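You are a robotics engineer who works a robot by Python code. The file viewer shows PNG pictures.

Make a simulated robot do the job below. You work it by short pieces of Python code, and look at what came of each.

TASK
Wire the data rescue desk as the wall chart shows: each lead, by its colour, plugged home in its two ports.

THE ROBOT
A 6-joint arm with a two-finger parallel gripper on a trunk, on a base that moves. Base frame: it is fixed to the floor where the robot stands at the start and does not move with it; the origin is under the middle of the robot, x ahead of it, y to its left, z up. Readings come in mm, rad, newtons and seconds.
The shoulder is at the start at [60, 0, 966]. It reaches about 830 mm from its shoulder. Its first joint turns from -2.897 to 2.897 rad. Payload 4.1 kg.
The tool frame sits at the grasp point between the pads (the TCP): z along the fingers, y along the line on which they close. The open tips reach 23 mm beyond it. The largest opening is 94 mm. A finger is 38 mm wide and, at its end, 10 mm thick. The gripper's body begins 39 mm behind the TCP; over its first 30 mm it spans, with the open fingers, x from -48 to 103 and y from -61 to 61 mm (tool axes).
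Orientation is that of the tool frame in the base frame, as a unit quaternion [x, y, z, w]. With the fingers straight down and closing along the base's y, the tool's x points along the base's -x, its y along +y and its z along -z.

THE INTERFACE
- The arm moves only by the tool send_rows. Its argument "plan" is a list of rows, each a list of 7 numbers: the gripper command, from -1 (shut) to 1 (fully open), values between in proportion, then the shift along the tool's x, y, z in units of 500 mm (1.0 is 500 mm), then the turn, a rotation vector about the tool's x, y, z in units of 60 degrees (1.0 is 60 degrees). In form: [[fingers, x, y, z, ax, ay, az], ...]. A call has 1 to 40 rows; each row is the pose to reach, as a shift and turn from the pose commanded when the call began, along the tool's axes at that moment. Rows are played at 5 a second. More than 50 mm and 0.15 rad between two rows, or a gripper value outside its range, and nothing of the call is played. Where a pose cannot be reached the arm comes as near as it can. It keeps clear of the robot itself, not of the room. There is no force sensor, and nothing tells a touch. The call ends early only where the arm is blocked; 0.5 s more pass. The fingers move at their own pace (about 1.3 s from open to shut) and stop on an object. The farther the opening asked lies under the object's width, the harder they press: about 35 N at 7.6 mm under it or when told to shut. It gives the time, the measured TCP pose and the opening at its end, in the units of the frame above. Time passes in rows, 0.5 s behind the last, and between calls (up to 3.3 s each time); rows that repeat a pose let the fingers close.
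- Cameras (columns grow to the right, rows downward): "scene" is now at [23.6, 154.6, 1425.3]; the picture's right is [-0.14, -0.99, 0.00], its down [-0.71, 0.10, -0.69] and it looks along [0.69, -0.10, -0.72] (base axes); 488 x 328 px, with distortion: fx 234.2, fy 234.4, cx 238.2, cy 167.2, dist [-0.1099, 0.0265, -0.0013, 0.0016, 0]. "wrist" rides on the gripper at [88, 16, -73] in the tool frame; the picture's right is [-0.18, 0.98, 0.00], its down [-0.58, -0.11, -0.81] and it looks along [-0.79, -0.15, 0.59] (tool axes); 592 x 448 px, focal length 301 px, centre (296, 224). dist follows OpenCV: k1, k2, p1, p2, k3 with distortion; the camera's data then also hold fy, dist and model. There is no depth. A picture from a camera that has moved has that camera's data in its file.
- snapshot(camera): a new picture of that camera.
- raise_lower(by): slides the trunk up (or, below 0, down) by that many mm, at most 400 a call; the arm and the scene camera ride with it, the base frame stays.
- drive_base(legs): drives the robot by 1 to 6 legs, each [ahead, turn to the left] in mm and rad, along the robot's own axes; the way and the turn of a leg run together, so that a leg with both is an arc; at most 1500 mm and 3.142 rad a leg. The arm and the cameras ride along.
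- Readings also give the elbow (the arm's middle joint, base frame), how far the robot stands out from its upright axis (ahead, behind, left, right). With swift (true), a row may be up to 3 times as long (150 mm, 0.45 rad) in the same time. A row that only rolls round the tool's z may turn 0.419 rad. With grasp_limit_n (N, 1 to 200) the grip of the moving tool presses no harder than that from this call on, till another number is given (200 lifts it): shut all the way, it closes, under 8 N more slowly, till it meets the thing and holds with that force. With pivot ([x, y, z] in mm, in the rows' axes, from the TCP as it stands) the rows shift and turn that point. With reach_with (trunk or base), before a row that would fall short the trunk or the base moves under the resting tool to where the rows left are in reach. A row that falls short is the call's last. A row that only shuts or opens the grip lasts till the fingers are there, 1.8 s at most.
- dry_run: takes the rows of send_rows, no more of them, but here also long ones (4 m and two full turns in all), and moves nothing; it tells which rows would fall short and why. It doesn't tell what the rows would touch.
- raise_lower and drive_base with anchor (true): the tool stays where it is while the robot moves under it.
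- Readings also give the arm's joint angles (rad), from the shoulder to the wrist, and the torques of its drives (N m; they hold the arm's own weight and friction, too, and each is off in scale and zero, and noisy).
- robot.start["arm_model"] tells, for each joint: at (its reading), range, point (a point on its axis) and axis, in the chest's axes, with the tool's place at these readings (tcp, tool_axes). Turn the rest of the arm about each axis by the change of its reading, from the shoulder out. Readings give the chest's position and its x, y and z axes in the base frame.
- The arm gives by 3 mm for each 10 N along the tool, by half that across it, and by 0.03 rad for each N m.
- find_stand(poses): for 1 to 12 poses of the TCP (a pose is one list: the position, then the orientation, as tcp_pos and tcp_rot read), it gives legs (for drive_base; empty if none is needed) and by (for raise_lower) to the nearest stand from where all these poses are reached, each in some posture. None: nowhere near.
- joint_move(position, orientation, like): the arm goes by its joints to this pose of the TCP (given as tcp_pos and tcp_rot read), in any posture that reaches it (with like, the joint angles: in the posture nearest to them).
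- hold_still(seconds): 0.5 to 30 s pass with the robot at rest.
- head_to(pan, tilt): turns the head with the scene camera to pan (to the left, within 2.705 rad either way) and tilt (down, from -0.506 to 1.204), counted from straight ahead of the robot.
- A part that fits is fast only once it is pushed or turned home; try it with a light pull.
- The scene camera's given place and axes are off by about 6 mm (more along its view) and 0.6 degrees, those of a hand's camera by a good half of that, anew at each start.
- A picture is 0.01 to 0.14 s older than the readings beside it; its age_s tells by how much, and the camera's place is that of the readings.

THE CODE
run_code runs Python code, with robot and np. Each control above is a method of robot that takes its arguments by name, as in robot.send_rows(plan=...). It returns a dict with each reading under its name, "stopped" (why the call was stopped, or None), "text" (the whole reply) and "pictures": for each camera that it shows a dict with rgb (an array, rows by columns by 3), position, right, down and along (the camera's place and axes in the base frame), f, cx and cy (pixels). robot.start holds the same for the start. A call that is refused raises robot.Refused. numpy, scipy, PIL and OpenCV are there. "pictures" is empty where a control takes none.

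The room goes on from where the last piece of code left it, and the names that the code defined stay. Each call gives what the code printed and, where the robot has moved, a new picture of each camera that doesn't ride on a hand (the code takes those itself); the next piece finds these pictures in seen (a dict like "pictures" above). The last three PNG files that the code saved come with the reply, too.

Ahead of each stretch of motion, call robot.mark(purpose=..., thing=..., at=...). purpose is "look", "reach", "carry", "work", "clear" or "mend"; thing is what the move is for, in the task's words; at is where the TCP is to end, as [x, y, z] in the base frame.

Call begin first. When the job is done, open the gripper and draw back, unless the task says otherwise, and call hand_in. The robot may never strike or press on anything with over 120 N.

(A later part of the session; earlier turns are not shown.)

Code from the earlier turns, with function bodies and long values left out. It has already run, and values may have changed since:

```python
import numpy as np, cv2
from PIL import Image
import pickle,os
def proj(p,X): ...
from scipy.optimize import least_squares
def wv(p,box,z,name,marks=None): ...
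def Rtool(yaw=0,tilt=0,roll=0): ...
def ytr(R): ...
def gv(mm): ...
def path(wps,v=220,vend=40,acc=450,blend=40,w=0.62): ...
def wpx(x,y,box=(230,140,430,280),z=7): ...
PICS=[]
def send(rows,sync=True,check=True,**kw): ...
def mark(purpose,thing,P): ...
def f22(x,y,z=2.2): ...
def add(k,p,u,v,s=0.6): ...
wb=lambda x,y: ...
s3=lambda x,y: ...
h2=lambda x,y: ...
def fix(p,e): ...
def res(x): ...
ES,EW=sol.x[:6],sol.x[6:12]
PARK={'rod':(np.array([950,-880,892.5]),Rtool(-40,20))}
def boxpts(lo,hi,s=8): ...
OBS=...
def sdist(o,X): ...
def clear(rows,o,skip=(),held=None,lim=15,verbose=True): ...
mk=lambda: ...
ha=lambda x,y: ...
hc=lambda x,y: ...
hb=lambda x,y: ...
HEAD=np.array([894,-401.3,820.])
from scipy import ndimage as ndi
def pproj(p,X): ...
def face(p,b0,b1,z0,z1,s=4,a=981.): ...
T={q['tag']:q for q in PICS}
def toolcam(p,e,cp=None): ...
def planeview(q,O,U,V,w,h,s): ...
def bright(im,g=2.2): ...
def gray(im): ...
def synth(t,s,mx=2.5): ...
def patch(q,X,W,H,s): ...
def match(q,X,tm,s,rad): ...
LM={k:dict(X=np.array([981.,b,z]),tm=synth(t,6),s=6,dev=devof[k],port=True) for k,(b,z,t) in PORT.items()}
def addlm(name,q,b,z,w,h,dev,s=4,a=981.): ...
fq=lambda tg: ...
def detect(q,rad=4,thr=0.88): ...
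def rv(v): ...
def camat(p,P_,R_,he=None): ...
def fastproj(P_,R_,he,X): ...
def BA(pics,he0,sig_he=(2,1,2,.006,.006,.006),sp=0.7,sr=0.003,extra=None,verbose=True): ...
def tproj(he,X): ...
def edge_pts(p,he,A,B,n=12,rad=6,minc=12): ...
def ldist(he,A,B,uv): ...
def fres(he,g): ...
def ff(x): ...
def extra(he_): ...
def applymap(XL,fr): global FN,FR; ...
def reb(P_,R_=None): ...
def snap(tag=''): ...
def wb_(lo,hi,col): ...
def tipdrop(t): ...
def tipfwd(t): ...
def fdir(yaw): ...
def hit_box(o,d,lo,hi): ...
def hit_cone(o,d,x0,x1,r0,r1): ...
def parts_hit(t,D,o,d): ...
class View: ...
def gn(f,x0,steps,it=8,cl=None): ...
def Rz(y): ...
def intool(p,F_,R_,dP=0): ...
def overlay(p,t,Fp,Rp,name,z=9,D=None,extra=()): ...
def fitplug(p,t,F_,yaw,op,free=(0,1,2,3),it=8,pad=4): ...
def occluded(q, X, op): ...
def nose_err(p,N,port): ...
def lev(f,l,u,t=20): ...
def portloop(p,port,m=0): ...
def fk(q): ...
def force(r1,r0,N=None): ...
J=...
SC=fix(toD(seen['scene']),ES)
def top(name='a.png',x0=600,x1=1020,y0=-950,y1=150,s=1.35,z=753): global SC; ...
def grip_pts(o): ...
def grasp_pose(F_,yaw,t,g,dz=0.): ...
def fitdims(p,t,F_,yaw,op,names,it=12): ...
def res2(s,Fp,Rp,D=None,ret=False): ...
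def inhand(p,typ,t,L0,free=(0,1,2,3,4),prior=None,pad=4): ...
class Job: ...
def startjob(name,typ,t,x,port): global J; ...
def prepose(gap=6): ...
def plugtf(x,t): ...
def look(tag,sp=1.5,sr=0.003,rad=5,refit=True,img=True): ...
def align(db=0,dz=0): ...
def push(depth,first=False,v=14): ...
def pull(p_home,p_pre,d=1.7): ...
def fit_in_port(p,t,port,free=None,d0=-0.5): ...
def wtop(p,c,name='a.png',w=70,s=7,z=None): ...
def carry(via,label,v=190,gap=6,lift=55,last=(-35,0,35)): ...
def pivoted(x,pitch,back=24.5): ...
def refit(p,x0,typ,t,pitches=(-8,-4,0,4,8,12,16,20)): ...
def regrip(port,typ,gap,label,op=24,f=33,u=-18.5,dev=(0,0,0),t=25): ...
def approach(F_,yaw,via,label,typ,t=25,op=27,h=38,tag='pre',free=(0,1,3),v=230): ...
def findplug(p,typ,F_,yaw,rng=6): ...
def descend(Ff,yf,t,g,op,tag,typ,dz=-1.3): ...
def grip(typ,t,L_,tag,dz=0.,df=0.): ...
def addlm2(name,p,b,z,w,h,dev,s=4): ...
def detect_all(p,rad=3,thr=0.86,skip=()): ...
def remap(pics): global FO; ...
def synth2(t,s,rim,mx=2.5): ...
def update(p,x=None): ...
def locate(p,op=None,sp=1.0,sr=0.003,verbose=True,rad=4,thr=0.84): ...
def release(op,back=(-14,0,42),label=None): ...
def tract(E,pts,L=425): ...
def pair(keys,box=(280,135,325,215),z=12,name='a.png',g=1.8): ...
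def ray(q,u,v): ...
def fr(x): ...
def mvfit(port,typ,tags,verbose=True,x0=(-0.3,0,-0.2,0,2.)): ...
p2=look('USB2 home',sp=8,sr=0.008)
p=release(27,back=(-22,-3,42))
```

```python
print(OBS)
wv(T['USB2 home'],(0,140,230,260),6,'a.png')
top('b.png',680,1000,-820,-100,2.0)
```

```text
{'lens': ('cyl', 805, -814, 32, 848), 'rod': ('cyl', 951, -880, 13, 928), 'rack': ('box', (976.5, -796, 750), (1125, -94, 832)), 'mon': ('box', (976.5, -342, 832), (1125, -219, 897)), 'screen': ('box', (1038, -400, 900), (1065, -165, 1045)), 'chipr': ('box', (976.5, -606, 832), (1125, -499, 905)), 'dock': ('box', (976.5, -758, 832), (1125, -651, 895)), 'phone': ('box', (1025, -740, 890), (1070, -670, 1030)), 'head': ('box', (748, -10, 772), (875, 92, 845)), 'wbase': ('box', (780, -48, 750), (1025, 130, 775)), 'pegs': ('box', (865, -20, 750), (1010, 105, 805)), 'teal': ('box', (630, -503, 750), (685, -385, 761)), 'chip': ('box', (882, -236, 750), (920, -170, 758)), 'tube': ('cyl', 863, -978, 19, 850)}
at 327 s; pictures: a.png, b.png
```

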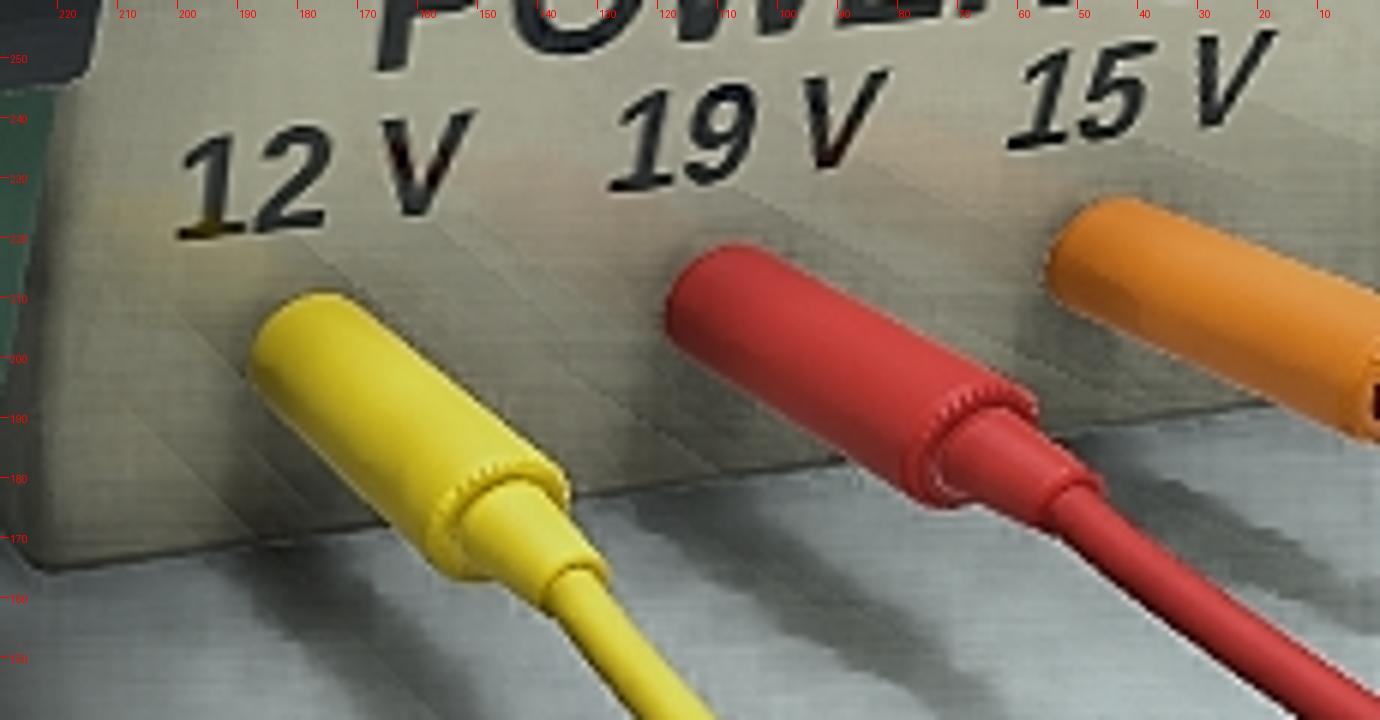

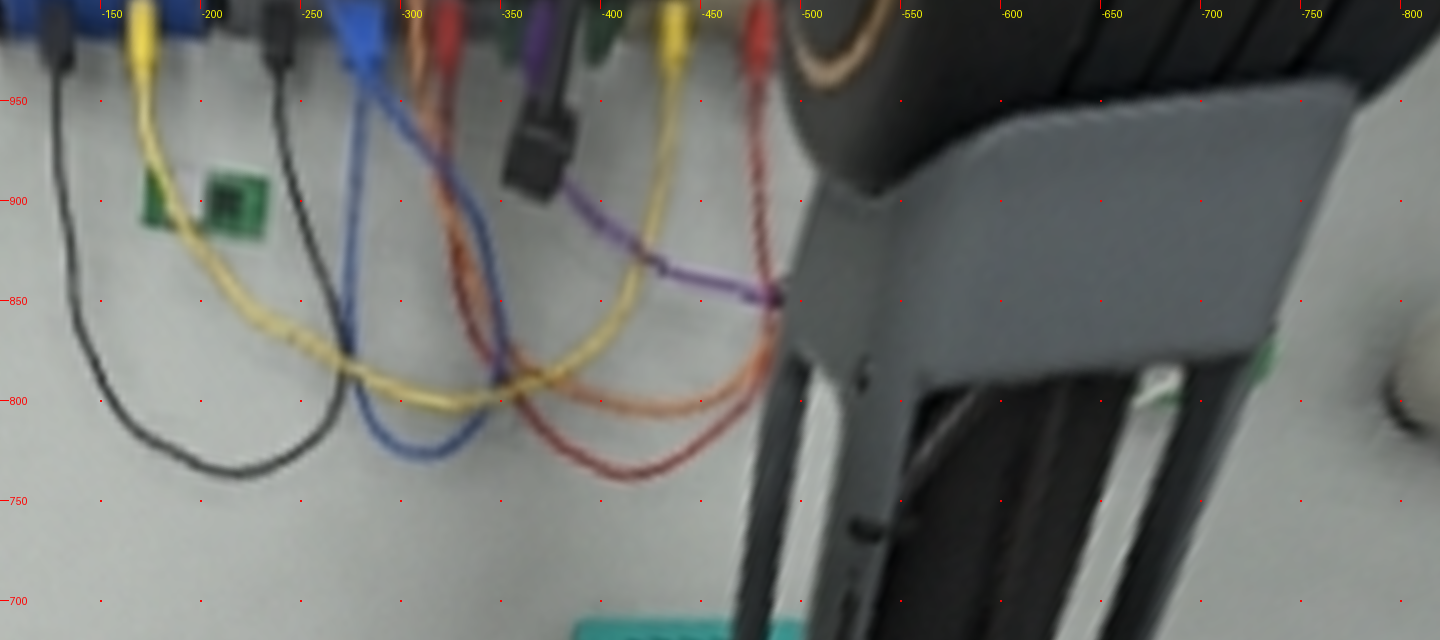

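```python
print(list(T.keys())[:40]); print(type(PICS), len(PICS))
try:
    print([ (i,p_.get('tag')) for i,p_ in enumerate(PICS)][:30])
except Exception as e: print(e, list(PICS.keys())[:30])
print(HEAD)
```

```text
['rod pre', 'rod at', 'rod grip', 'rod park', 'tube pre', 'tube at', 'tube park', 'head pre', 'head at', 'head grip', 'head park pre', 'head park', 'whiteL pre', 'whiteL low', 'whiteL at', 'whiteL grip', 'OUT2 pre', 'OUT2 in1', 'OUT2 in2', 'OUT2 in3', 'OUT2 in4', 'OUT2 in5', 'OUT2 pull', 'OUT2 out', 'OUT2 rg', 'OUT2 rg2', 'OUT2 rg3', 'OUT2 rg4', 'OUT2 rg5', 'OUT2 out2', 'pinkL pre', 'pinkL at', 'pinkL grip', '5V pre', '5V in1', '5V in2', '5V in3', '5V pull', '5V out', 'pinkR pre']
<class 'list'> 174
[(0, 'rod pre'), (1, 'rod at'), (2, 'rod grip'), (3, 'rod park'), (4, 'tube pre'), (5, 'tube at'), (6, 'tube park'), (7, 'head pre'), (8, 'head at'), (9, 'head grip'), (10, 'head park pre'), (11, 'head park'), (12, 'whiteL pre'), (13, 'whiteL low'), (14, 'whiteL at'), (15, 'whiteL grip'), (16, 'OUT2 pre'), (17, 'OUT2 in1'), (18, 'OUT2 in2'), (19, 'OUT2 in3'), (20, 'OUT2 in4'), (21, 'OUT2 in5'), (22, 'OUT2 pull'), (23, 'OUT2 out'), (24, 'OUT2 rg'), (25, 'OUT2 rg2'), (26, 'OUT2 rg3'), (27, 'OUT2 rg4'), (28, 'OUT2 rg5'), (29, 'OUT2 out2')]
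[ 894.  -401.3  820. ]
at 327 s; pictures: none, as the robot has not moved
```

```python
def sheet(tags,name,z=1.2,cols=2):
    ims=[]
    for k in tags:
        wv(T[k],(0,0,592,448),z,'tmp.png'); ims.append(Image.open('tmp.png').copy())
    w_,h_=ims[0].size; n=len(ims); W=Image.new('RGB',(w_*cols,h_*((n+cols-1)//cols)))
    for i,im in enumerate(ims): W.paste(im,((i%cols)*w_,(i//cols)*h_))
    W.save(name); os.remove('tmp.png')
sheet(['head pre','head at','head park pre','head park'],'a.png')
for k in ['head pre','head at','head grip','head park pre','head park']: print(k,T[k].keys(),T[k].get('Pc'))
sc=robot.snapshot(camera='scene')['pictures']['scene']
Image.fromarray(sc['rgb']).crop((70,180,170,270)).resize((1000,900),Image.BICUBIC).save('b.png')
```

```text
head pre dict_keys(['position', 'right', 'down', 'along', 'f', 'cx', 'cy', 'age_s', 'rgb', 'tag', 'r', 'R', 'P', 'det', 'Pc', 'Rc', 'Pt', 'Rt']) [ 884.6  -400.08  879.7 ]
head at dict_keys(['position', 'right', 'down', 'along', 'f', 'cx', 'cy', 'age_s', 'rgb', 'tag', 'r', 'R', 'P', 'det', 'Pc', 'Rc', 'Pt', 'Rt']) [ 893.74 -401.47  819.72]
head grip dict_keys(['position', 'right', 'down', 'along', 'f', 'cx', 'cy', 'age_s', 'rgb', 'tag', 'r', 'R', 'P', 'det', 'Pc', 'Rc', 'Pt', 'Rt']) [ 893.74 -401.47  819.72]
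head park pre dict_keys(['position', 'right', 'down', 'along', 'f', 'cx', 'cy', 'age_s', 'rgb', 'tag', 'r', 'R', 'P']) None
head park dict_keys(['position', 'right', 'down', 'along', 'f', 'cx', 'cy', 'age_s', 'rgb', 'tag', 'r', 'R', 'P']) None
at 327 s; pictures: a.png, b.png
```

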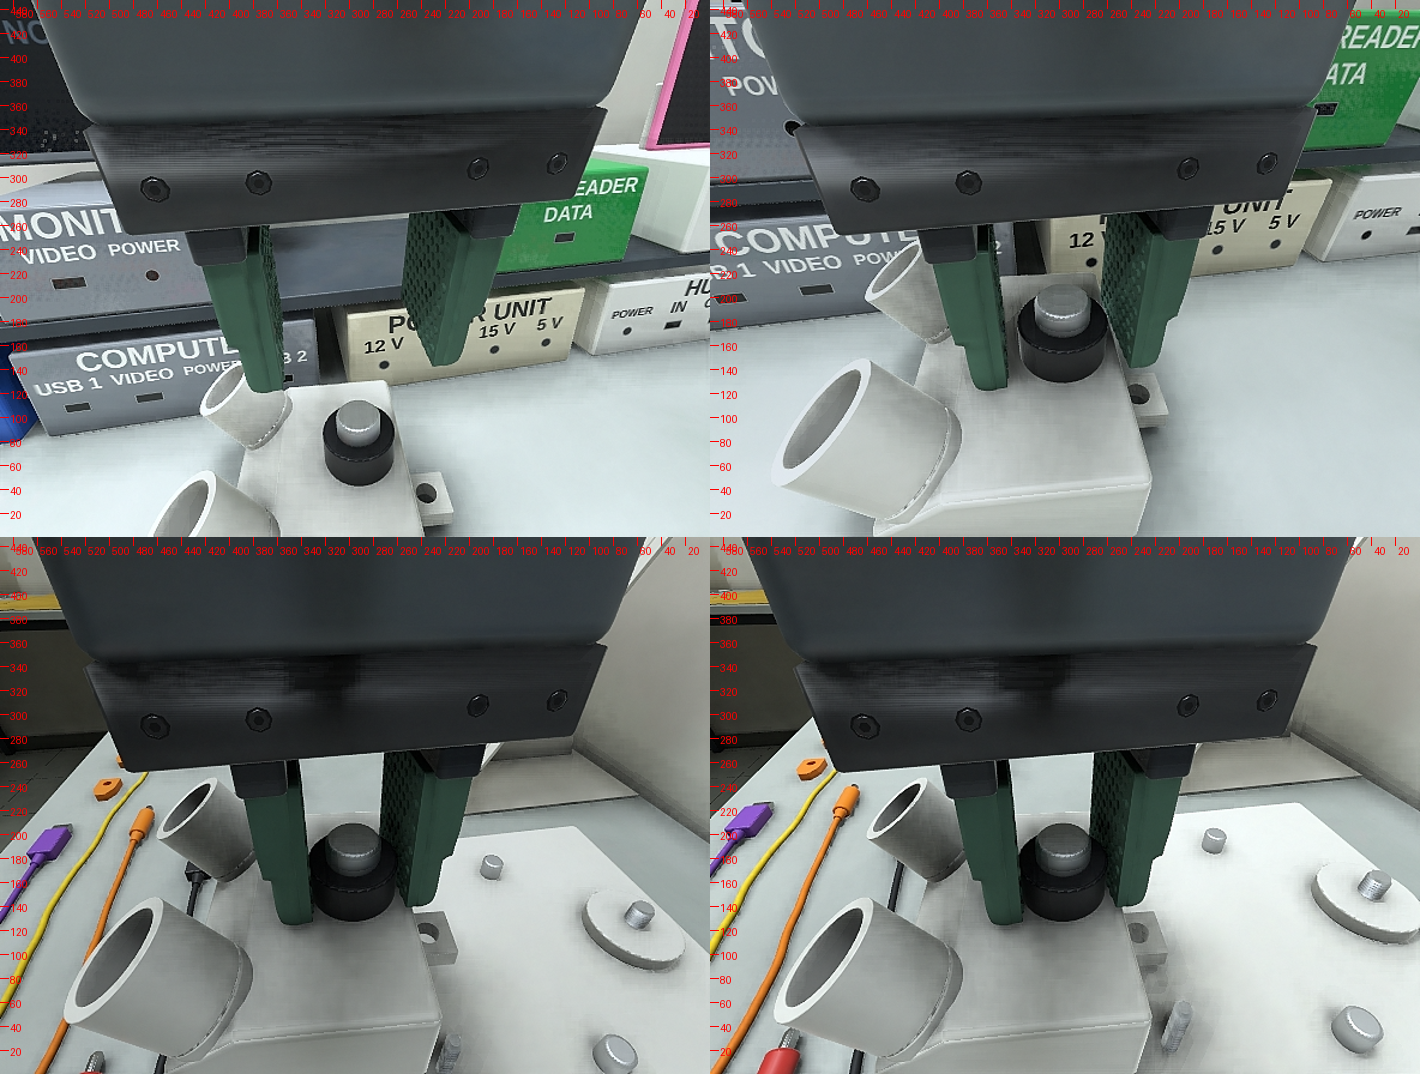

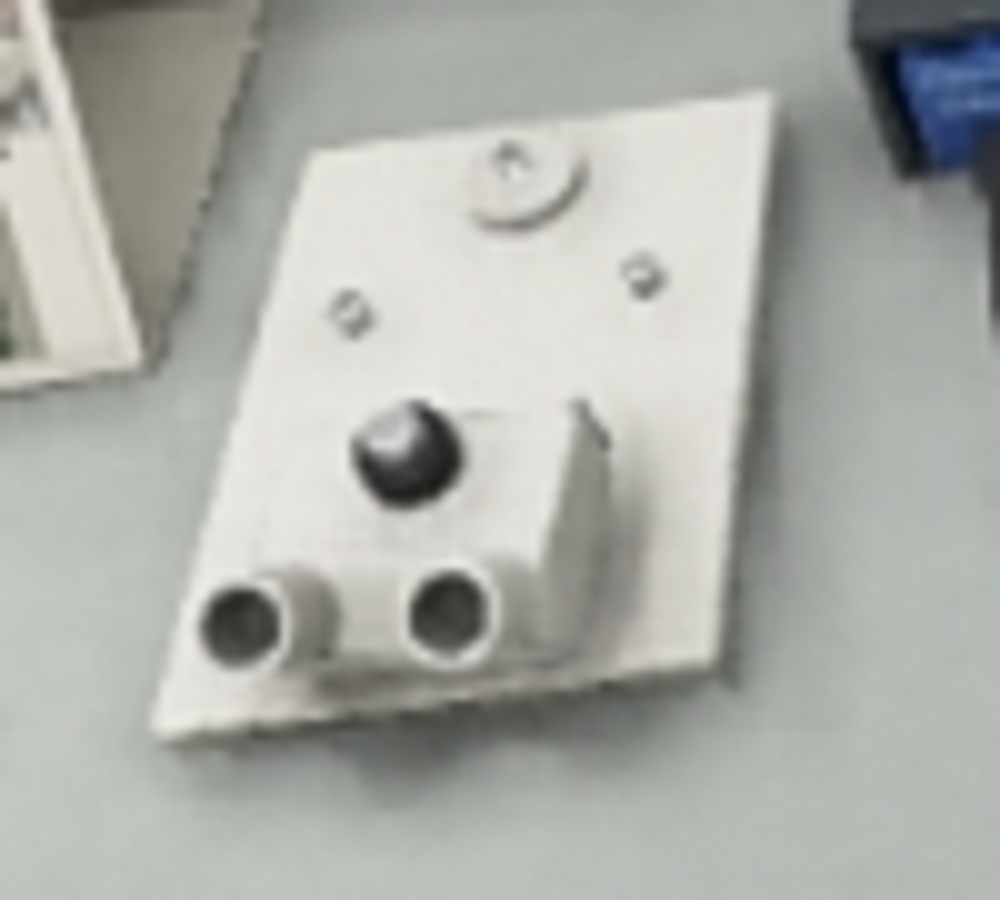

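```python
sheet(['USB2 pre','USB2 out','12V out','mpow out','purpleL pre','bk side'],'a.png',z=1.15)
for k in ['USB2 pre','USB2 out','12V out','mpow out','purpleL pre','bk side']: print(k,T[k]['c']['position'],ytr(T[k]['Rc']))
print(ES)
Image.fromarray(SC['rgb']).crop((160,155,290,255)).resize((1300,1000),Image.BICUBIC).save('b.png')
```

```text
USB2 pre [ 831.19 -349.94  840.37] [-0. 15.  0.]
USB2 out [ 819.65 -353.84  882.94] [-0. 15.  0.]
12V out [ 826.34 -419.07  882.88] [-0. 14.  0.]
mpow out [ 828.83 -288.75  960.16] [-0. 13.  0.]
purpleL pre [ 697.27 -461.89  856.76] [104.  15.  -0.]
bk side [822.32 -69.65 866.58] [-48.  25.   0.]
[-2.56  1.07 -2.07 -0.01  0.01  0.  ]
at 327 s; pictures: a.png, b.png
```

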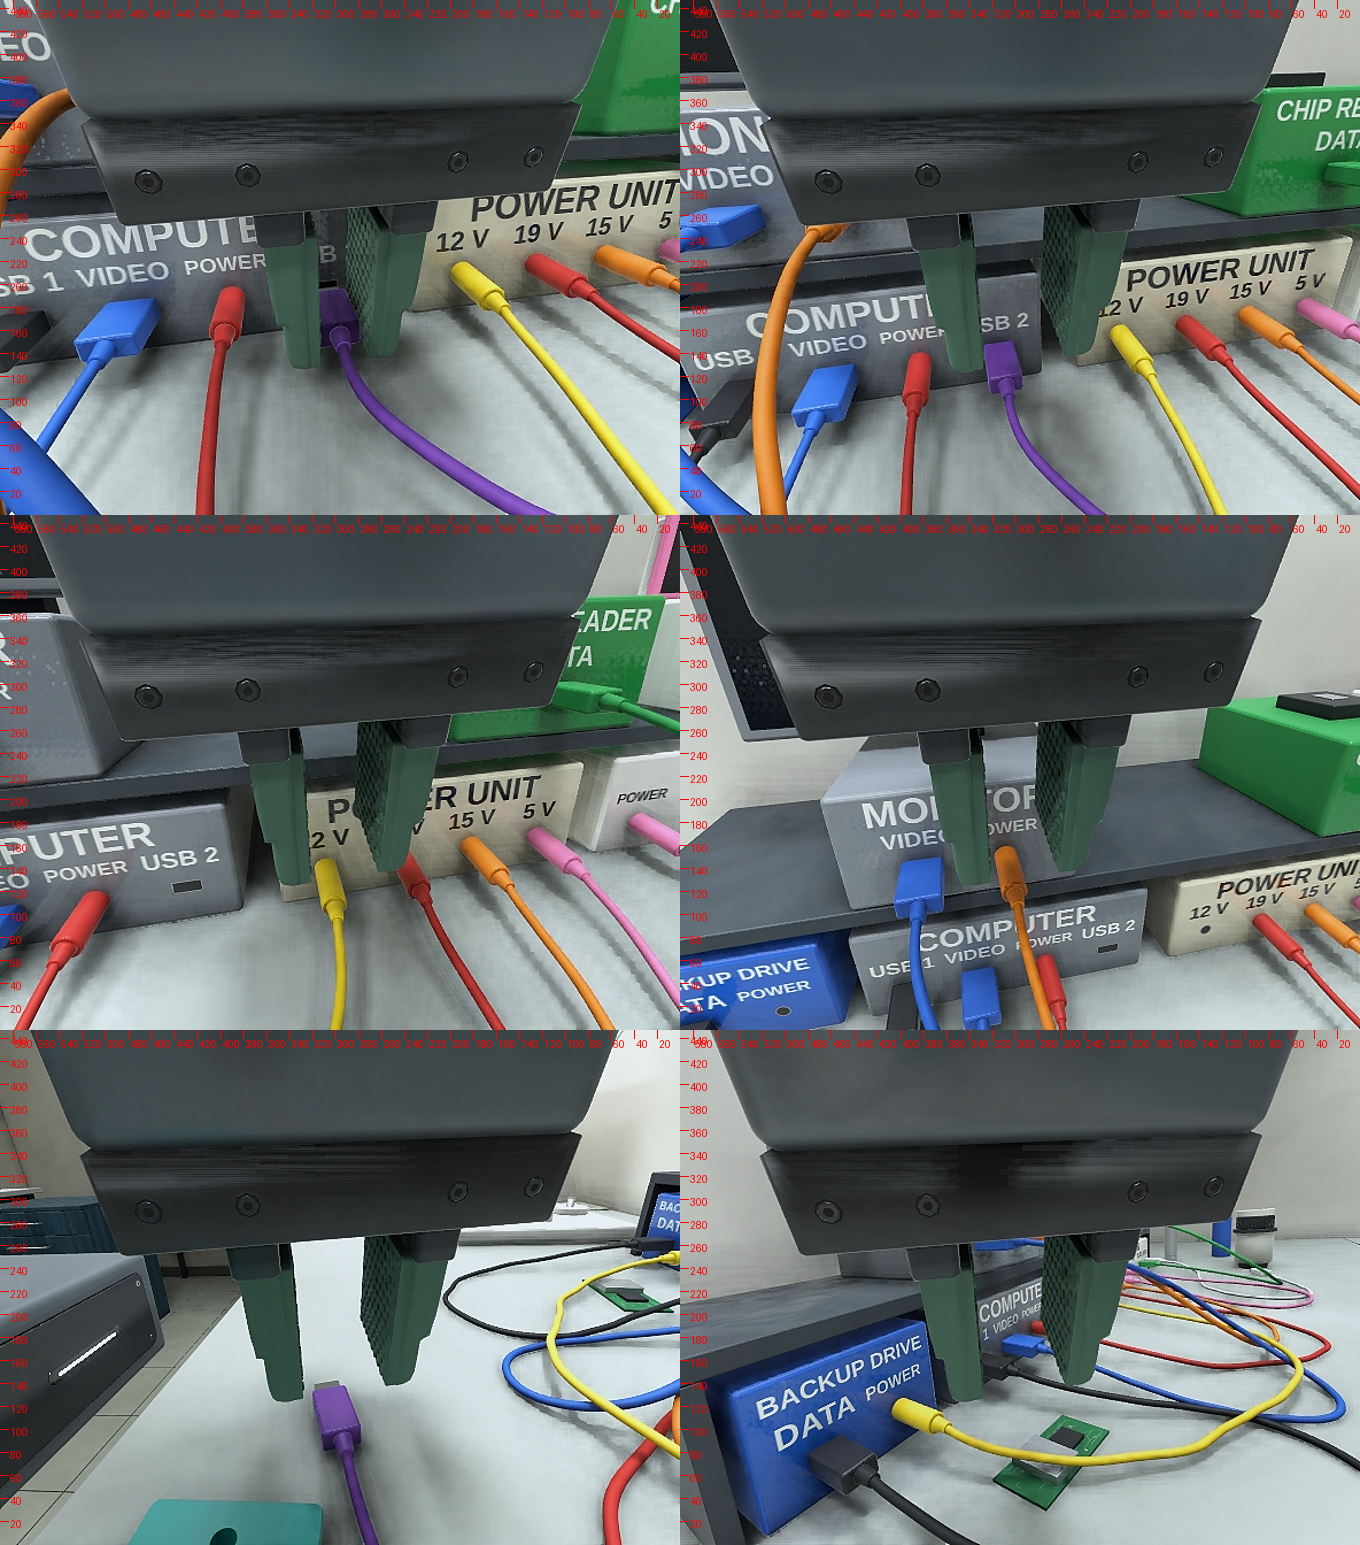

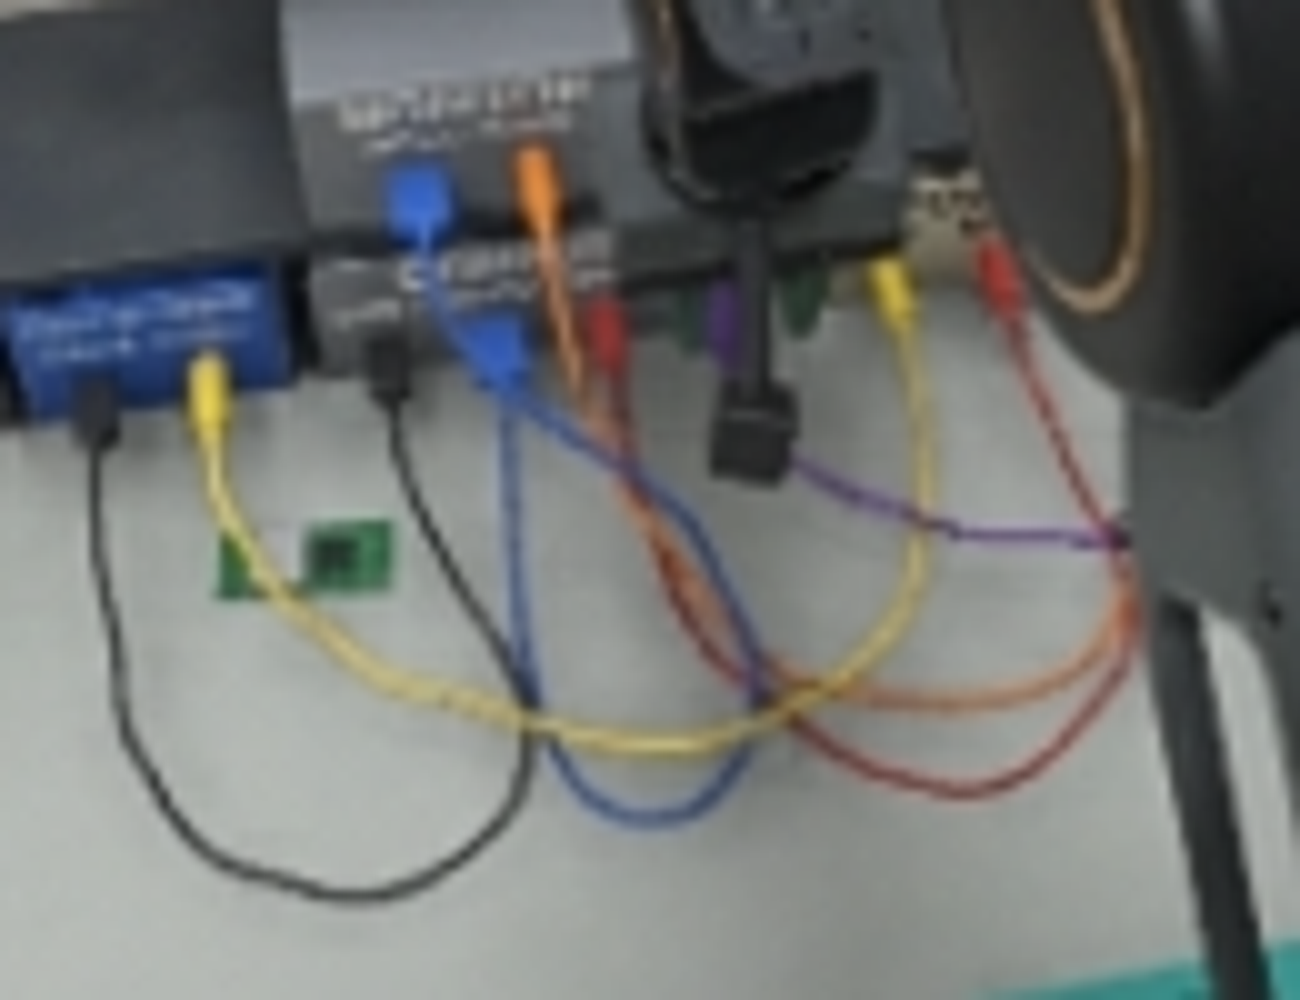

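```python
mark('reach','microscope head (set aside earlier)',PARK['head'][0])
rows=path([((885,-368,880),Rtool(0,8),gv(44)),((812,-345,905),Rtool(0,0),gv(44))],v=200,vend=60,blend=40)
clear(rows,44); r=send(rows)
p=snap('way1'); locate(p,rad=5); wv(p,(0,0,592,300),2.4,'a.png')
```

```text
near: {}
t 329.0 rows 6 meas [ 812.54 -345.33  906.9 ] err [ 0.54 -0.33  1.9 ] ytr [-0.02  0.23 -0.04] rot err [-0.04 -0.23 -0.02] open 43.6
located way1 20 rms 0.07 dev [-0.08 -0.61  1.85] [-0.07 -0.05  0.16]
at 329 s; pictures: scene, a.png
```

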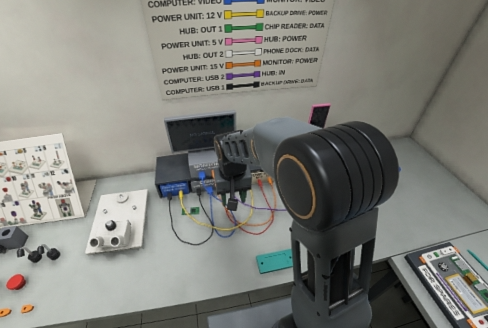

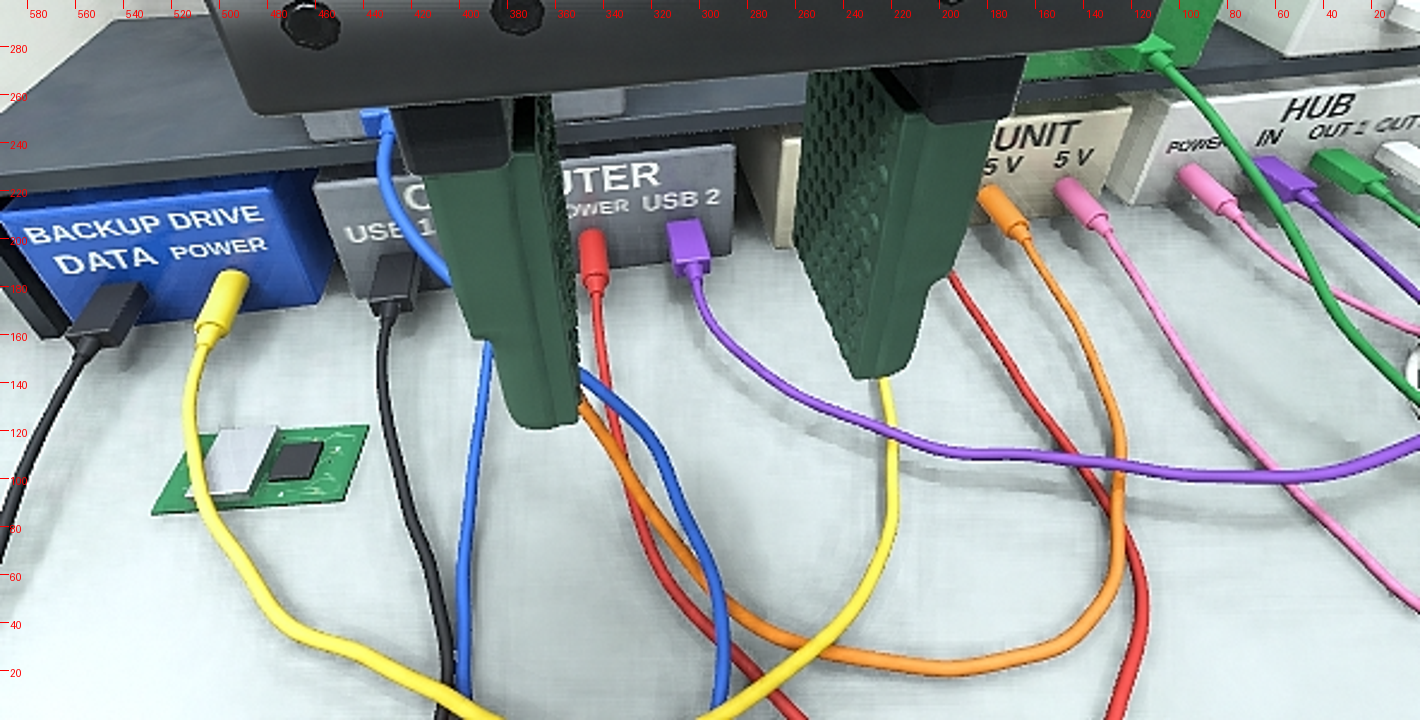

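```python
import importlib
print(importlib.util.find_spec('skimage'))
HUE={'purple':(125,150,70),'blue':(104,118,120),'orange':(8,19,130),'yellow':(22,33,110),'red':(-6,5,120),'green':(60,78,110),'pink':(152,174,50)}
def cmask(rgb,col,smin=None):
    h_=cv2.cvtColor(np.ascontiguousarray(rgb),cv2.COLOR_RGB2HSV).astype(int); lo,hi,sm=HUE[col]; sm=sm if smin is None else smin
    H_=np.where(h_[...,0]>174,h_[...,0]-180,h_[...,0]) if lo<0 else h_[...,0]
    return (H_>=lo)&(H_<=hi)&(h_[...,1]>=sm)&(h_[...,2]>40)
def ridge(m,z=3):
    M=cv2.resize(m.astype(np.float32),None,fx=z,fy=z,interpolation=cv2.INTER_CUBIC); M=ndi.gaussian_filter(M,2)>0.5
    dt=ndi.gaussian_filter(ndi.distance_transform_edt(M),1.5)
    a=((dt>=np.roll(dt,1,0))&(dt>=np.roll(dt,-1,0))&(2*dt-np.roll(dt,2,0)-np.roll(dt,-2,0)>0.5))|((dt>=np.roll(dt,1,1))&(dt>=np.roll(dt,-1,1))&(2*dt-np.roll(dt,2,1)-np.roll(dt,-2,1)>0.5))
    y,x=np.nonzero(a&(dt>1.5)); return np.c_[(x+.5)/z-.5,(y+.5)/z-.5], dt[y,x]*2/z
top('b.png',700,1000,-620,-120,2.6)
Image.fromarray(SC['rgb']).crop((160,155,290,255)).resize((1300,1000),Image.BICUBIC).save('b.png')
wv(T['bk side'],(0,60,300,300),4.5,'a.png')
print(SC['position'], LM['USB2']['X'],LM['mvid']['X'],LM['bk pow']['X'])
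```

```text
None
[ 382.73 -271.11 1430.53] [ 977.02 -365.88  770.68] [ 976.77 -263.48  852.64] [ 976.68 -176.95  770.71]
at 329 s; pictures: b.png, a.png
```

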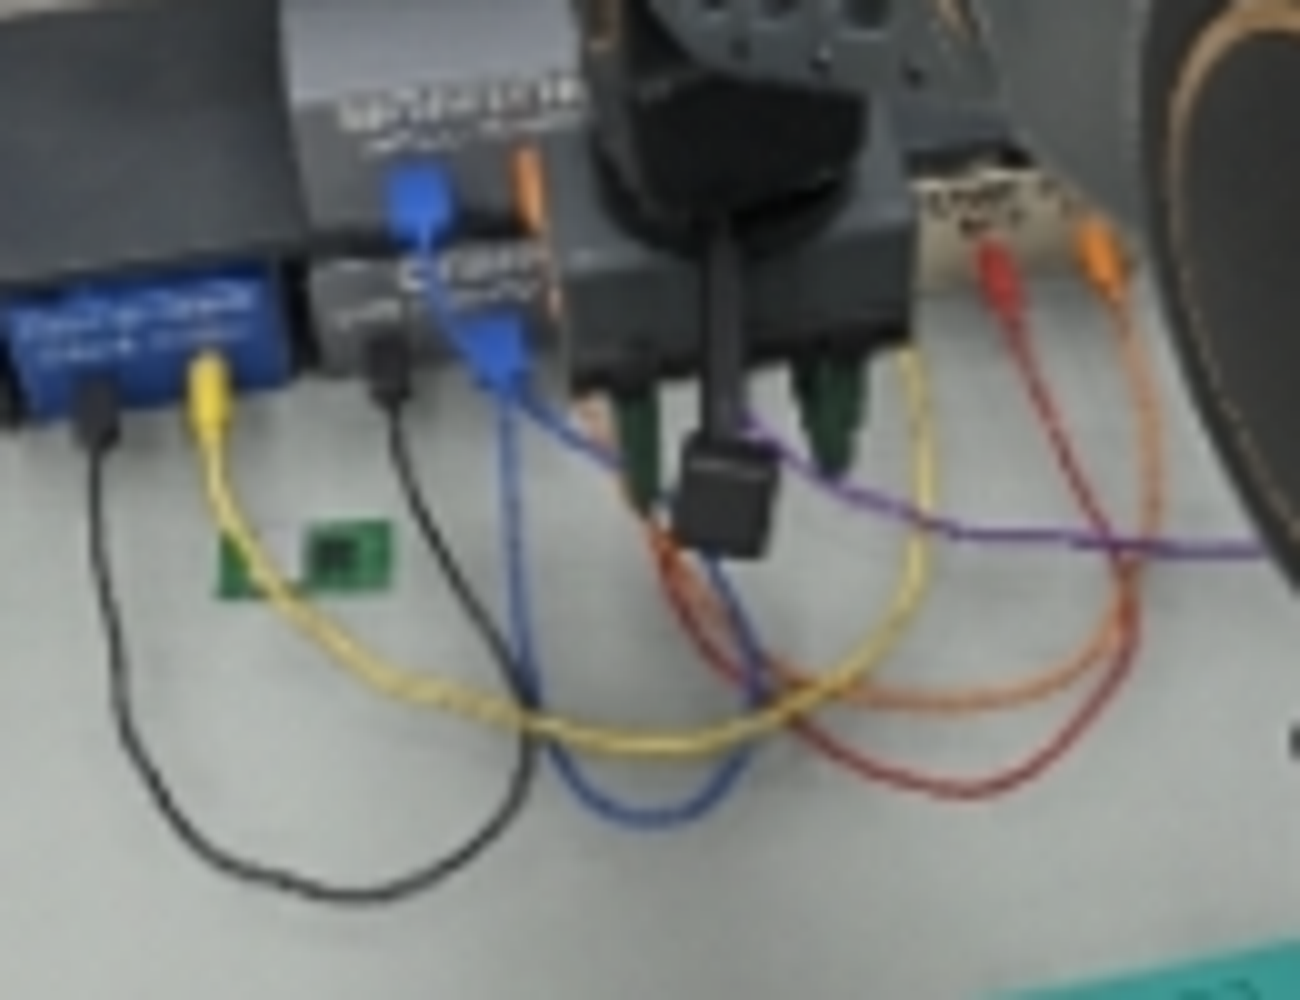

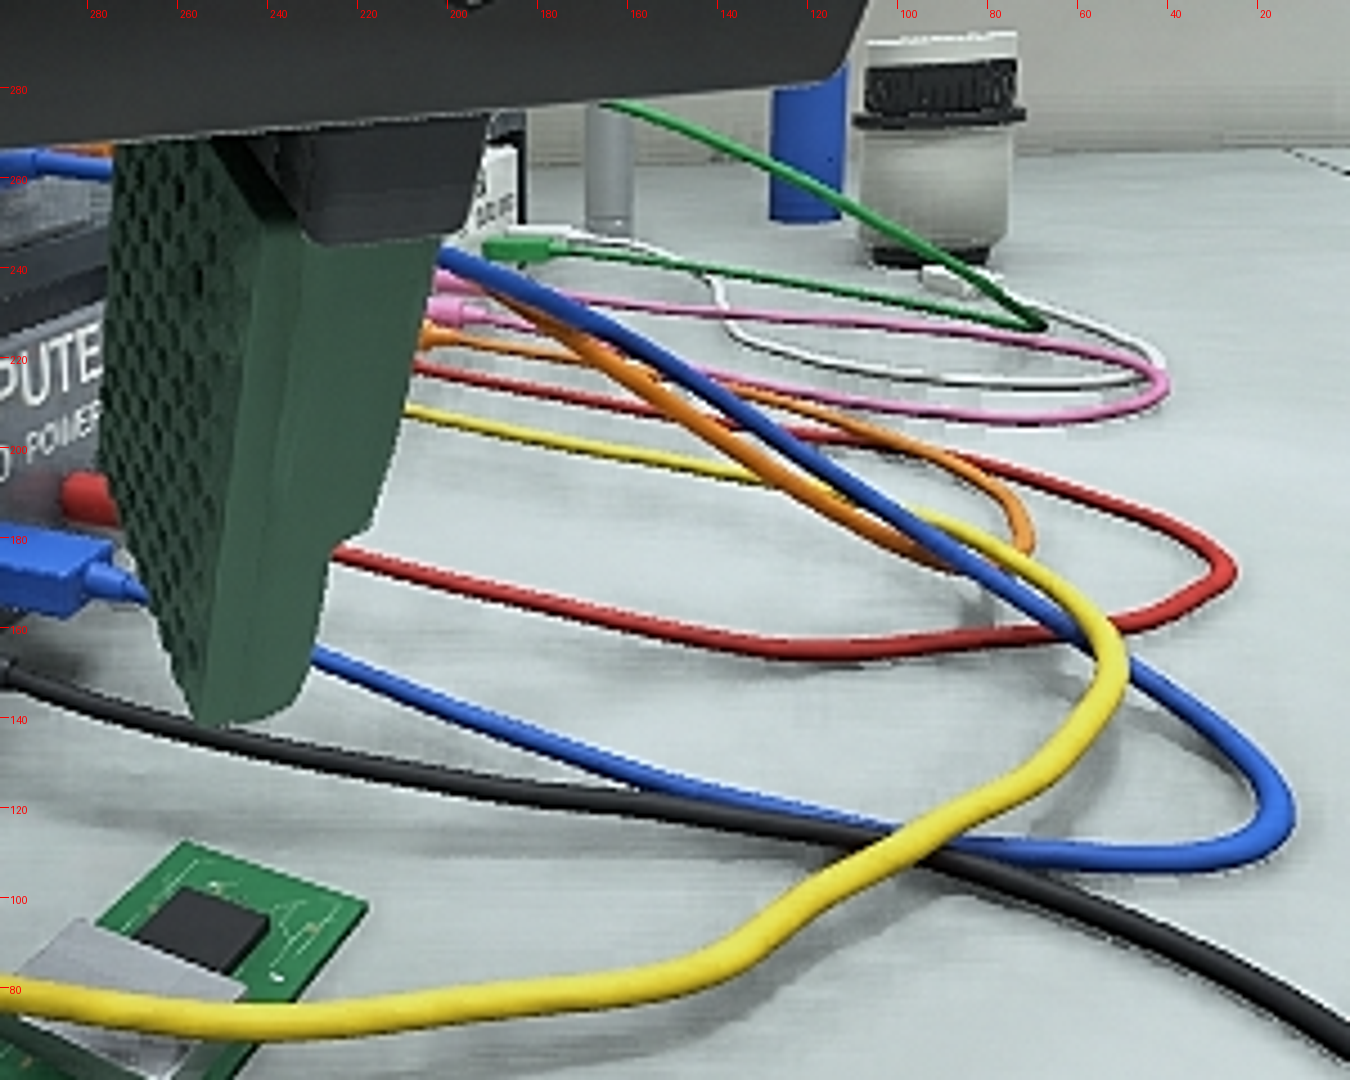

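```python
from scipy.interpolate import CubicSpline
from scipy.spatial import cKDTree
def curve(C,n=400):
    s_=np.r_[0,np.cumsum(np.linalg.norm(np.diff(C,axis=0),axis=1))]
    return CubicSpline(np.linspace(0,1,len(C)),C)(np.linspace(0,1,n))
def resamp(C,n):
    X=curve(np.array(C,float)); s_=np.r_[0,np.cumsum(np.linalg.norm(np.diff(X,axis=0),axis=1))]
    return np.stack([np.interp(np.linspace(0,s_[-1],n),s_,X[:,k]) for k in range(3)],1)
def segd(uv,Q):
    t_=cKDTree(Q); _,i=t_.query(uv); i=np.clip(i,1,len(Q)-2); d=Q[i+1]-Q[i-1]; d/=np.linalg.norm(d,axis=1)[:,None]+1e-9
    e=uv-Q[i]; return e[:,0]*d[:,1]-e[:,1]*d[:,0], np.linalg.norm(e,axis=1), i
def pj(c,X):
    uv=proj(c,X); dep=(X-c['position'])@c['along']; uv[dep<15]=1e4; return uv
def fitcable(col,C0,views,n=16,gates=(25,12,5,3),sm=0.25,fixed=(0,),extra={}):
    C=resamp(C0,n); obs={}
    for k,(c,wt) in views.items():
        obs[k]=extra[k] if k in extra else ridge(cmask(c['rgb'],col))[0][::2]
    for g_ in gates:
        sel={}
        for k,(c,wt) in views.items():
            if len(obs[k])==0: continue
            _,d,i=segd(obs[k],pj(c,curve(C))); m=(d<g_)&(i>2)&(i<397)
            if m.sum()>3: sel[k]=obs[k][m]
        Cp=C.copy()
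        def f(x):
            C_=x.reshape(-1,3); X=curve(C_); out=[segd(uv,pj(views[k][0],X))[0]*views[k][1] for k,uv in sel.items()]
            L_=np.linalg.norm(np.diff(C_,axis=0),axis=1)
            return np.r_[np.concatenate(out),np.diff(C_,3,axis=0).ravel()*sm,np.diff(L_)*2,(C_-Cp).ravel()*0.03,(C_[list(fixed)]-Cp[list(fixed)]).ravel()*10,np.minimum(C_[:,2]-751.5,0)*5]
        s_=least_squares(f,C.ravel(),loss='soft_l1',max_nfev=25); C=s_.x.reshape(-1,3)
    X=curve(C)
    print(col,{k:(len(uv),round(float(np.sqrt((segd(uv,pj(views[k][0],X))[0]**2).mean())),2)) for k,uv in sel.items()}); print(np.round(C))
    return C
V=lambda *ks:{k:(T[k]['c'],1.0) for k in ks}
CAB={}
CAB['blue']=fitcable('blue',[(940,-263.5,852),(905,-280,830),(862,-325,803),(825,-343,780),(790,-345,765),(768,-315,753),(785,-282,752),(840,-275,753),(900,-280,762),(940,-284,770)],V('way1','bk side','USB2 out','USB2 pre'),n=20,fixed=(0,-1))
CAB['orange']=fitcable('orange',[(940,-304.6,852),(904,-309,815),(865,-320,785),(825,-345,765),(795,-400,753),(800,-460,753),(840,-490,756),(890,-513,762),(940,-517,770)],V('way1','bk side','USB2 out','USB2 pre'),n=20,fixed=(0,-1))
CAB['yellow']=fitcable('yellow',[(940,-435,770),(895,-430,762),(845,-413,758),(805,-380,765),(785,-325,772),(805,-270,762),(835,-225,753),(885,-190,760),(940,-177,770)],V('way1','bk side','USB2 out','USB2 pre'),n=20,fixed=(0,-1))
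```

```text
blue {'way1': (611, 0.66), 'bk side': (688, 0.43), 'USB2 out': (203, 1.16), 'USB2 pre': (286, 0.9)}
[[ 940. -264.  852.]
 [ 919. -266.  838.]
 [ 904. -279.  823.]
 [ 880. -295.  827.]
 [ 866. -315.  818.]
 [ 856. -328.  810.]
 [ 856. -332.  807.]
 [ 844. -339.  798.]
 [ 829. -346.  785.]
 [ 811. -351.  771.]
 [ 791. -344.  759.]
 [ 776. -325.  754.]
 [ 775. -301.  752.]
 [ 794. -285.  751.]
 [ 818. -280.  752.]
 [ 843. -278.  754.]
 [ 867. -278.  757.]
 [ 892. -280.  761.]
 [ 916. -282.  766.]
 [ 940. -284.  770.]]
orange {'way1': (663, 0.6), 'bk side': (273, 0.31), 'USB2 out': (494, 0.46), 'USB2 pre': (144, 0.93)}
[[ 941. -305.  852.]
 [ 921. -304.  847.]
 [ 902. -306.  839.]
 [ 884. -309.  828.]
 [ 868. -315.  814.]
 [ 852. -324.  801.]
 [ 837. -335.  787.]
 [ 821. -347.  774.]
 [ 809. -363.  762.]
 [ 801. -385.  757.]
 [ 795. -408.  753.]
 [ 794. -432.  751.]
 [ 797. -455.  751.]
 [ 810. -475.  754.]
 [ 830. -488.  756.]
 [ 849. -502.  759.]
 [ 871. -510.  758.]
 [ 894. -515.  762.]
 [ 917. -515.  766.]
 [ 940. -517.  770.]]
yellow {'way1': (640, 0.64), 'bk side': (720, 0.39), 'USB2 out': (199, 0.31), 'USB2 pre': (359, 0.24)}
[[ 940. -433.  770.]
 [ 921. -433.  765.]
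 [ 902. -431.  763.]
 [ 882. -427.  761.]
 [ 862. -422.  762.]
 [ 843. -414.  762.]
 [ 824. -403.  764.]
 [ 808. -385.  763.]
 [ 797. -363.  764.]
 [ 790. -340.  763.]
 [ 792. -315.  762.]
 [ 801. -292.  759.]
 [ 814. -271.  758.]
 [ 826. -250.  757.]
 [ 838. -230.  756.]
 [ 857. -215.  756.]
 [ 875. -200.  757.]
 [ 895. -188.  760.]
 [ 917. -180.  763.]
 [ 940. -177.  768.]]
at 329 s; pictures: none, as the robot has not moved
```

```python
CAB['red']=fitcable('red',[(940,-325,770),(895,-322,760),(845,-328,753),(800,-352,752),(762,-410,752),(800,-475,752),(850,-485,754),(900,-479,762),(940,-476,770)],V('way1','bk side','USB2 out','USB2 pre'),n=20,fixed=(0,-1))
def chroma(rgb):
    l=cv2.cvtColor(np.ascontiguousarray(rgb),cv2.COLOR_RGB2LAB).astype(float); return l
def scene_ridge(c,col,box=(160,175,340,250),z=6):
    im=cv2.resize(np.ascontiguousarray(c['rgb'][box[1]:box[3],box[0]:box[2]]),None,fx=z,fy=z,interpolation=cv2.INTER_CUBIC).astype(float)
    bg=np.median(im.reshape(-1,3),axis=0); d=(im-bg)
    ref={'purple':(110,60,160),'blue':(40,90,190),'orange':(220,130,50),'yellow':(220,200,50),'red':(180,50,50),'green':(40,140,70),'pink':(225,130,180)}[col]
    ref=np.array(ref,float)-bg; ch=lambda x:x-x.mean(-1,keepdims=True)
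    cd=ch(d); cr=ch(ref); cs=(cd@cr)/(np.linalg.norm(cd,axis=-1)*np.linalg.norm(cr)+1e-6); amp=(cd@cr)/(cr@cr)
    m=(cs>0.9)&(amp>0.15)
    S_=ndi.gaussian_filter((d@ref)/(ref@ref),z*0.35)
    a=((S_>=np.roll(S_,1,0))&(S_>=np.roll(S_,-1,0))&(2*S_-np.roll(S_,z,0)-np.roll(S_,-z,0)>0.2))|((S_>=np.roll(S_,1,1))&(S_>=np.roll(S_,-1,1))&(2*S_-np.roll(S_,z,1)-np.roll(S_,-z,1)>0.2))
    y,x=np.nonzero(a&m); return np.c_[(x+.5)/z-.5+box[0],(y+.5)/z-.5+box[1]][::3]
SR={k:scene_ridge(SC,k) for k in ['blue','orange','yellow','red','purple']}; print({k:len(v) for k,v in SR.items()})
e=np.zeros(6)
for g_ in (3,1.5,1):
    q=fix(SC,e); sel={k:SR[k][segd(SR[k],proj(q,curve(CAB[k])))[1]<g_] for k in ['blue','orange','yellow','red']}
    f=lambda e:np.r_[np.concatenate([segd(v,proj(fix(SC,e),curve(CAB[k])))[0] for k,v in sel.items()])/0.4,e/np.array([2,2,2,.01,.01,.01])]
    s_=least_squares(f,e,x_scale=[1,1,1,.002,.002,.002],loss='soft_l1'); e=s_.x
print(e[:3],np.degrees(e[3:]),np.sqrt((s_.fun[:-6]**2).mean())*.4); ES2=e; SC2=fix(SC,ES2)
vw=V('way1','USB2 out'); vw['scene']=(SC2,2.0)
CAB['purple']=fitcable('purple',[(940,-366,770),(910,-375,767),(880,-400,766),(855,-440,766),(843,-500,766),(838,-550,766),(845,-600,768)],vw,n=14,fixed=(0,),extra={'scene':SR['purple']})
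uv,wd=ridge(cmask(T['way1']['rgb'],'purple')); X=curve(CAB['purple']); _,d,i=segd(uv,proj(T['way1']['c'],X)); dep=(X[i]-T['way1']['c']['position'])@T['way1']['c']['along']
for j in range(20,400,40):
    m=(d<2)&(abs(i-j)<20)
    if m.any(): print(np.round(X[j]),'dia',np.median(wd[m]*dep[m]/301.3).round(2))
```

```text
red {'way1': (558, 0.45), 'bk side': (429, 0.28), 'USB2 out': (411, 0.55), 'USB2 pre': (380, 0.37)}
[[ 940. -325.  770.]
 [ 917. -325.  766.]
 [ 895. -326.  762.]
 [ 872. -328.  759.]
 [ 850. -332.  755.]
 [ 829. -340.  753.]
 [ 810. -353.  752.]
 [ 792. -367.  751.]
 [ 776. -383.  751.]
 [ 764. -402.  753.]
 [ 764. -425.  752.]
 [ 773. -446.  752.]
 [ 787. -464.  751.]
 [ 804. -480.  752.]
 [ 826. -486.  753.]
 [ 849. -484.  755.]
 [ 872. -481.  757.]
 [ 895. -479.  761.]
 [ 917. -476.  765.]
 [ 940. -475.  769.]]
{'blue': 17, 'orange': 150, 'yellow': 225, 'red': 146, 'purple': 0}
[-0.89  1.    5.2 ] [-0.19  0.19 -0.59] 0.2820247546569513
purple {'way1': (521, 0.41), 'USB2 out': (214, 0.43)}
[[ 940. -366.  770.]
 [ 917. -370.  767.]
 [ 896. -381.  767.]
 [ 877. -395.  768.]
 [ 862. -413.  769.]
 [ 850. -433.  768.]
 [ 845. -455.  767.]
 [ 841. -477.  763.]
 [ 838. -499.  758.]
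 [ 834. -520.  753.]
 [ 831. -542.  751.]
 [ 827. -564.  751.]
 [ 827. -586.  755.]
 [ 828. -607.  762.]]
[ 925. -367.  767.] dia 3.46
[ 897. -380.  767.] dia 3.32
[ 873. -400.  768.] dia 3.37
[ 854. -424.  769.] dia 3.45
[ 845. -452.  767.] dia 3.63
[ 841. -481.  763.] dia 3.7
[ 836. -509.  756.] dia 3.84
[ 832. -537.  752.] dia 3.79
[ 827. -566.  752.] dia 4.51
[ 827. -594.  758.] dia 4.7
at 329 s; pictures: none, as the robot has not moved
```

```python
pk=np.array([(760,432),(800,465),(850,495),(900,513),(950,530),(1000,536),(1050,537),(1100,543),(1150,547),(1200,549),(1250,549)],float)
pk=CubicSpline(np.linspace(0,1,len(pk)),pk)(np.linspace(0,1,60))/10-.5+[160,155]
CAB['purple']=fitcable('purple',[(940,-366,770),(910,-375,767),(880,-395,766),(852,-433,768),(840,-490,768),(830,-540,768),(830,-585,772)],vw,n=14,fixed=(0,),extra={'scene':pk})
uv,wd=ridge(cmask(T['way1']['rgb'],'purple')); X=curve(CAB['purple']); _,d,i=segd(uv,proj(T['way1']['c'],X)); dep=(X[i]-T['way1']['c']['position'])@T['way1']['c']['along']
for j in range(20,400,40):
    m=(d<2)&(abs(i-j)<20)
    if m.any(): print(np.round(X[j]),'dia',np.median(wd[m]*dep[m]/301.3).round(2))
# head geometry from the two pictures at its home
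a_=camat(T['head pre'],T['head pre']['Pt'],T['head pre']['Rt']); b_=camat(T['head at'],T['head at']['Pt'],T['head at']['Rt'])
wv(T['head at'],(190,0,560,260),3.6,'a.png'); wv(T['head pre'],(190,0,500,160),4.3,'b.png')
```

```text
purple {'way1': (473, 0.37), 'USB2 out': (215, 0.41), 'scene': (60, 0.11)}
[[ 940. -366.  770.]
 [ 920. -369.  766.]
 [ 902. -378.  766.]
 [ 885. -389.  767.]
 [ 869. -401.  771.]
 [ 854. -414.  777.]
 [ 839. -427.  784.]
 [ 829. -442.  793.]
 [ 820. -460.  799.]
 [ 812. -479.  799.]
 [ 809. -499.  797.]
 [ 809. -519.  791.]
 [ 812. -538.  784.]
 [ 817. -556.  775.]]
[ 927. -367.  766.] dia 3.59
[ 903. -377.  766.] dia 3.34
[ 880. -392.  768.] dia 3.32
[ 861. -409.  774.] dia 3.31
[ 841. -425.  783.] dia 3.3
[ 827. -445.  794.] dia 3.2
[ 816. -468.  799.] dia 3.06
[ 810. -494.  798.] dia 3.02
[ 809. -520.  791.] dia 3.71
[ 814. -545.  781.] dia 3.89
at 329 s; pictures: a.png, b.png
```

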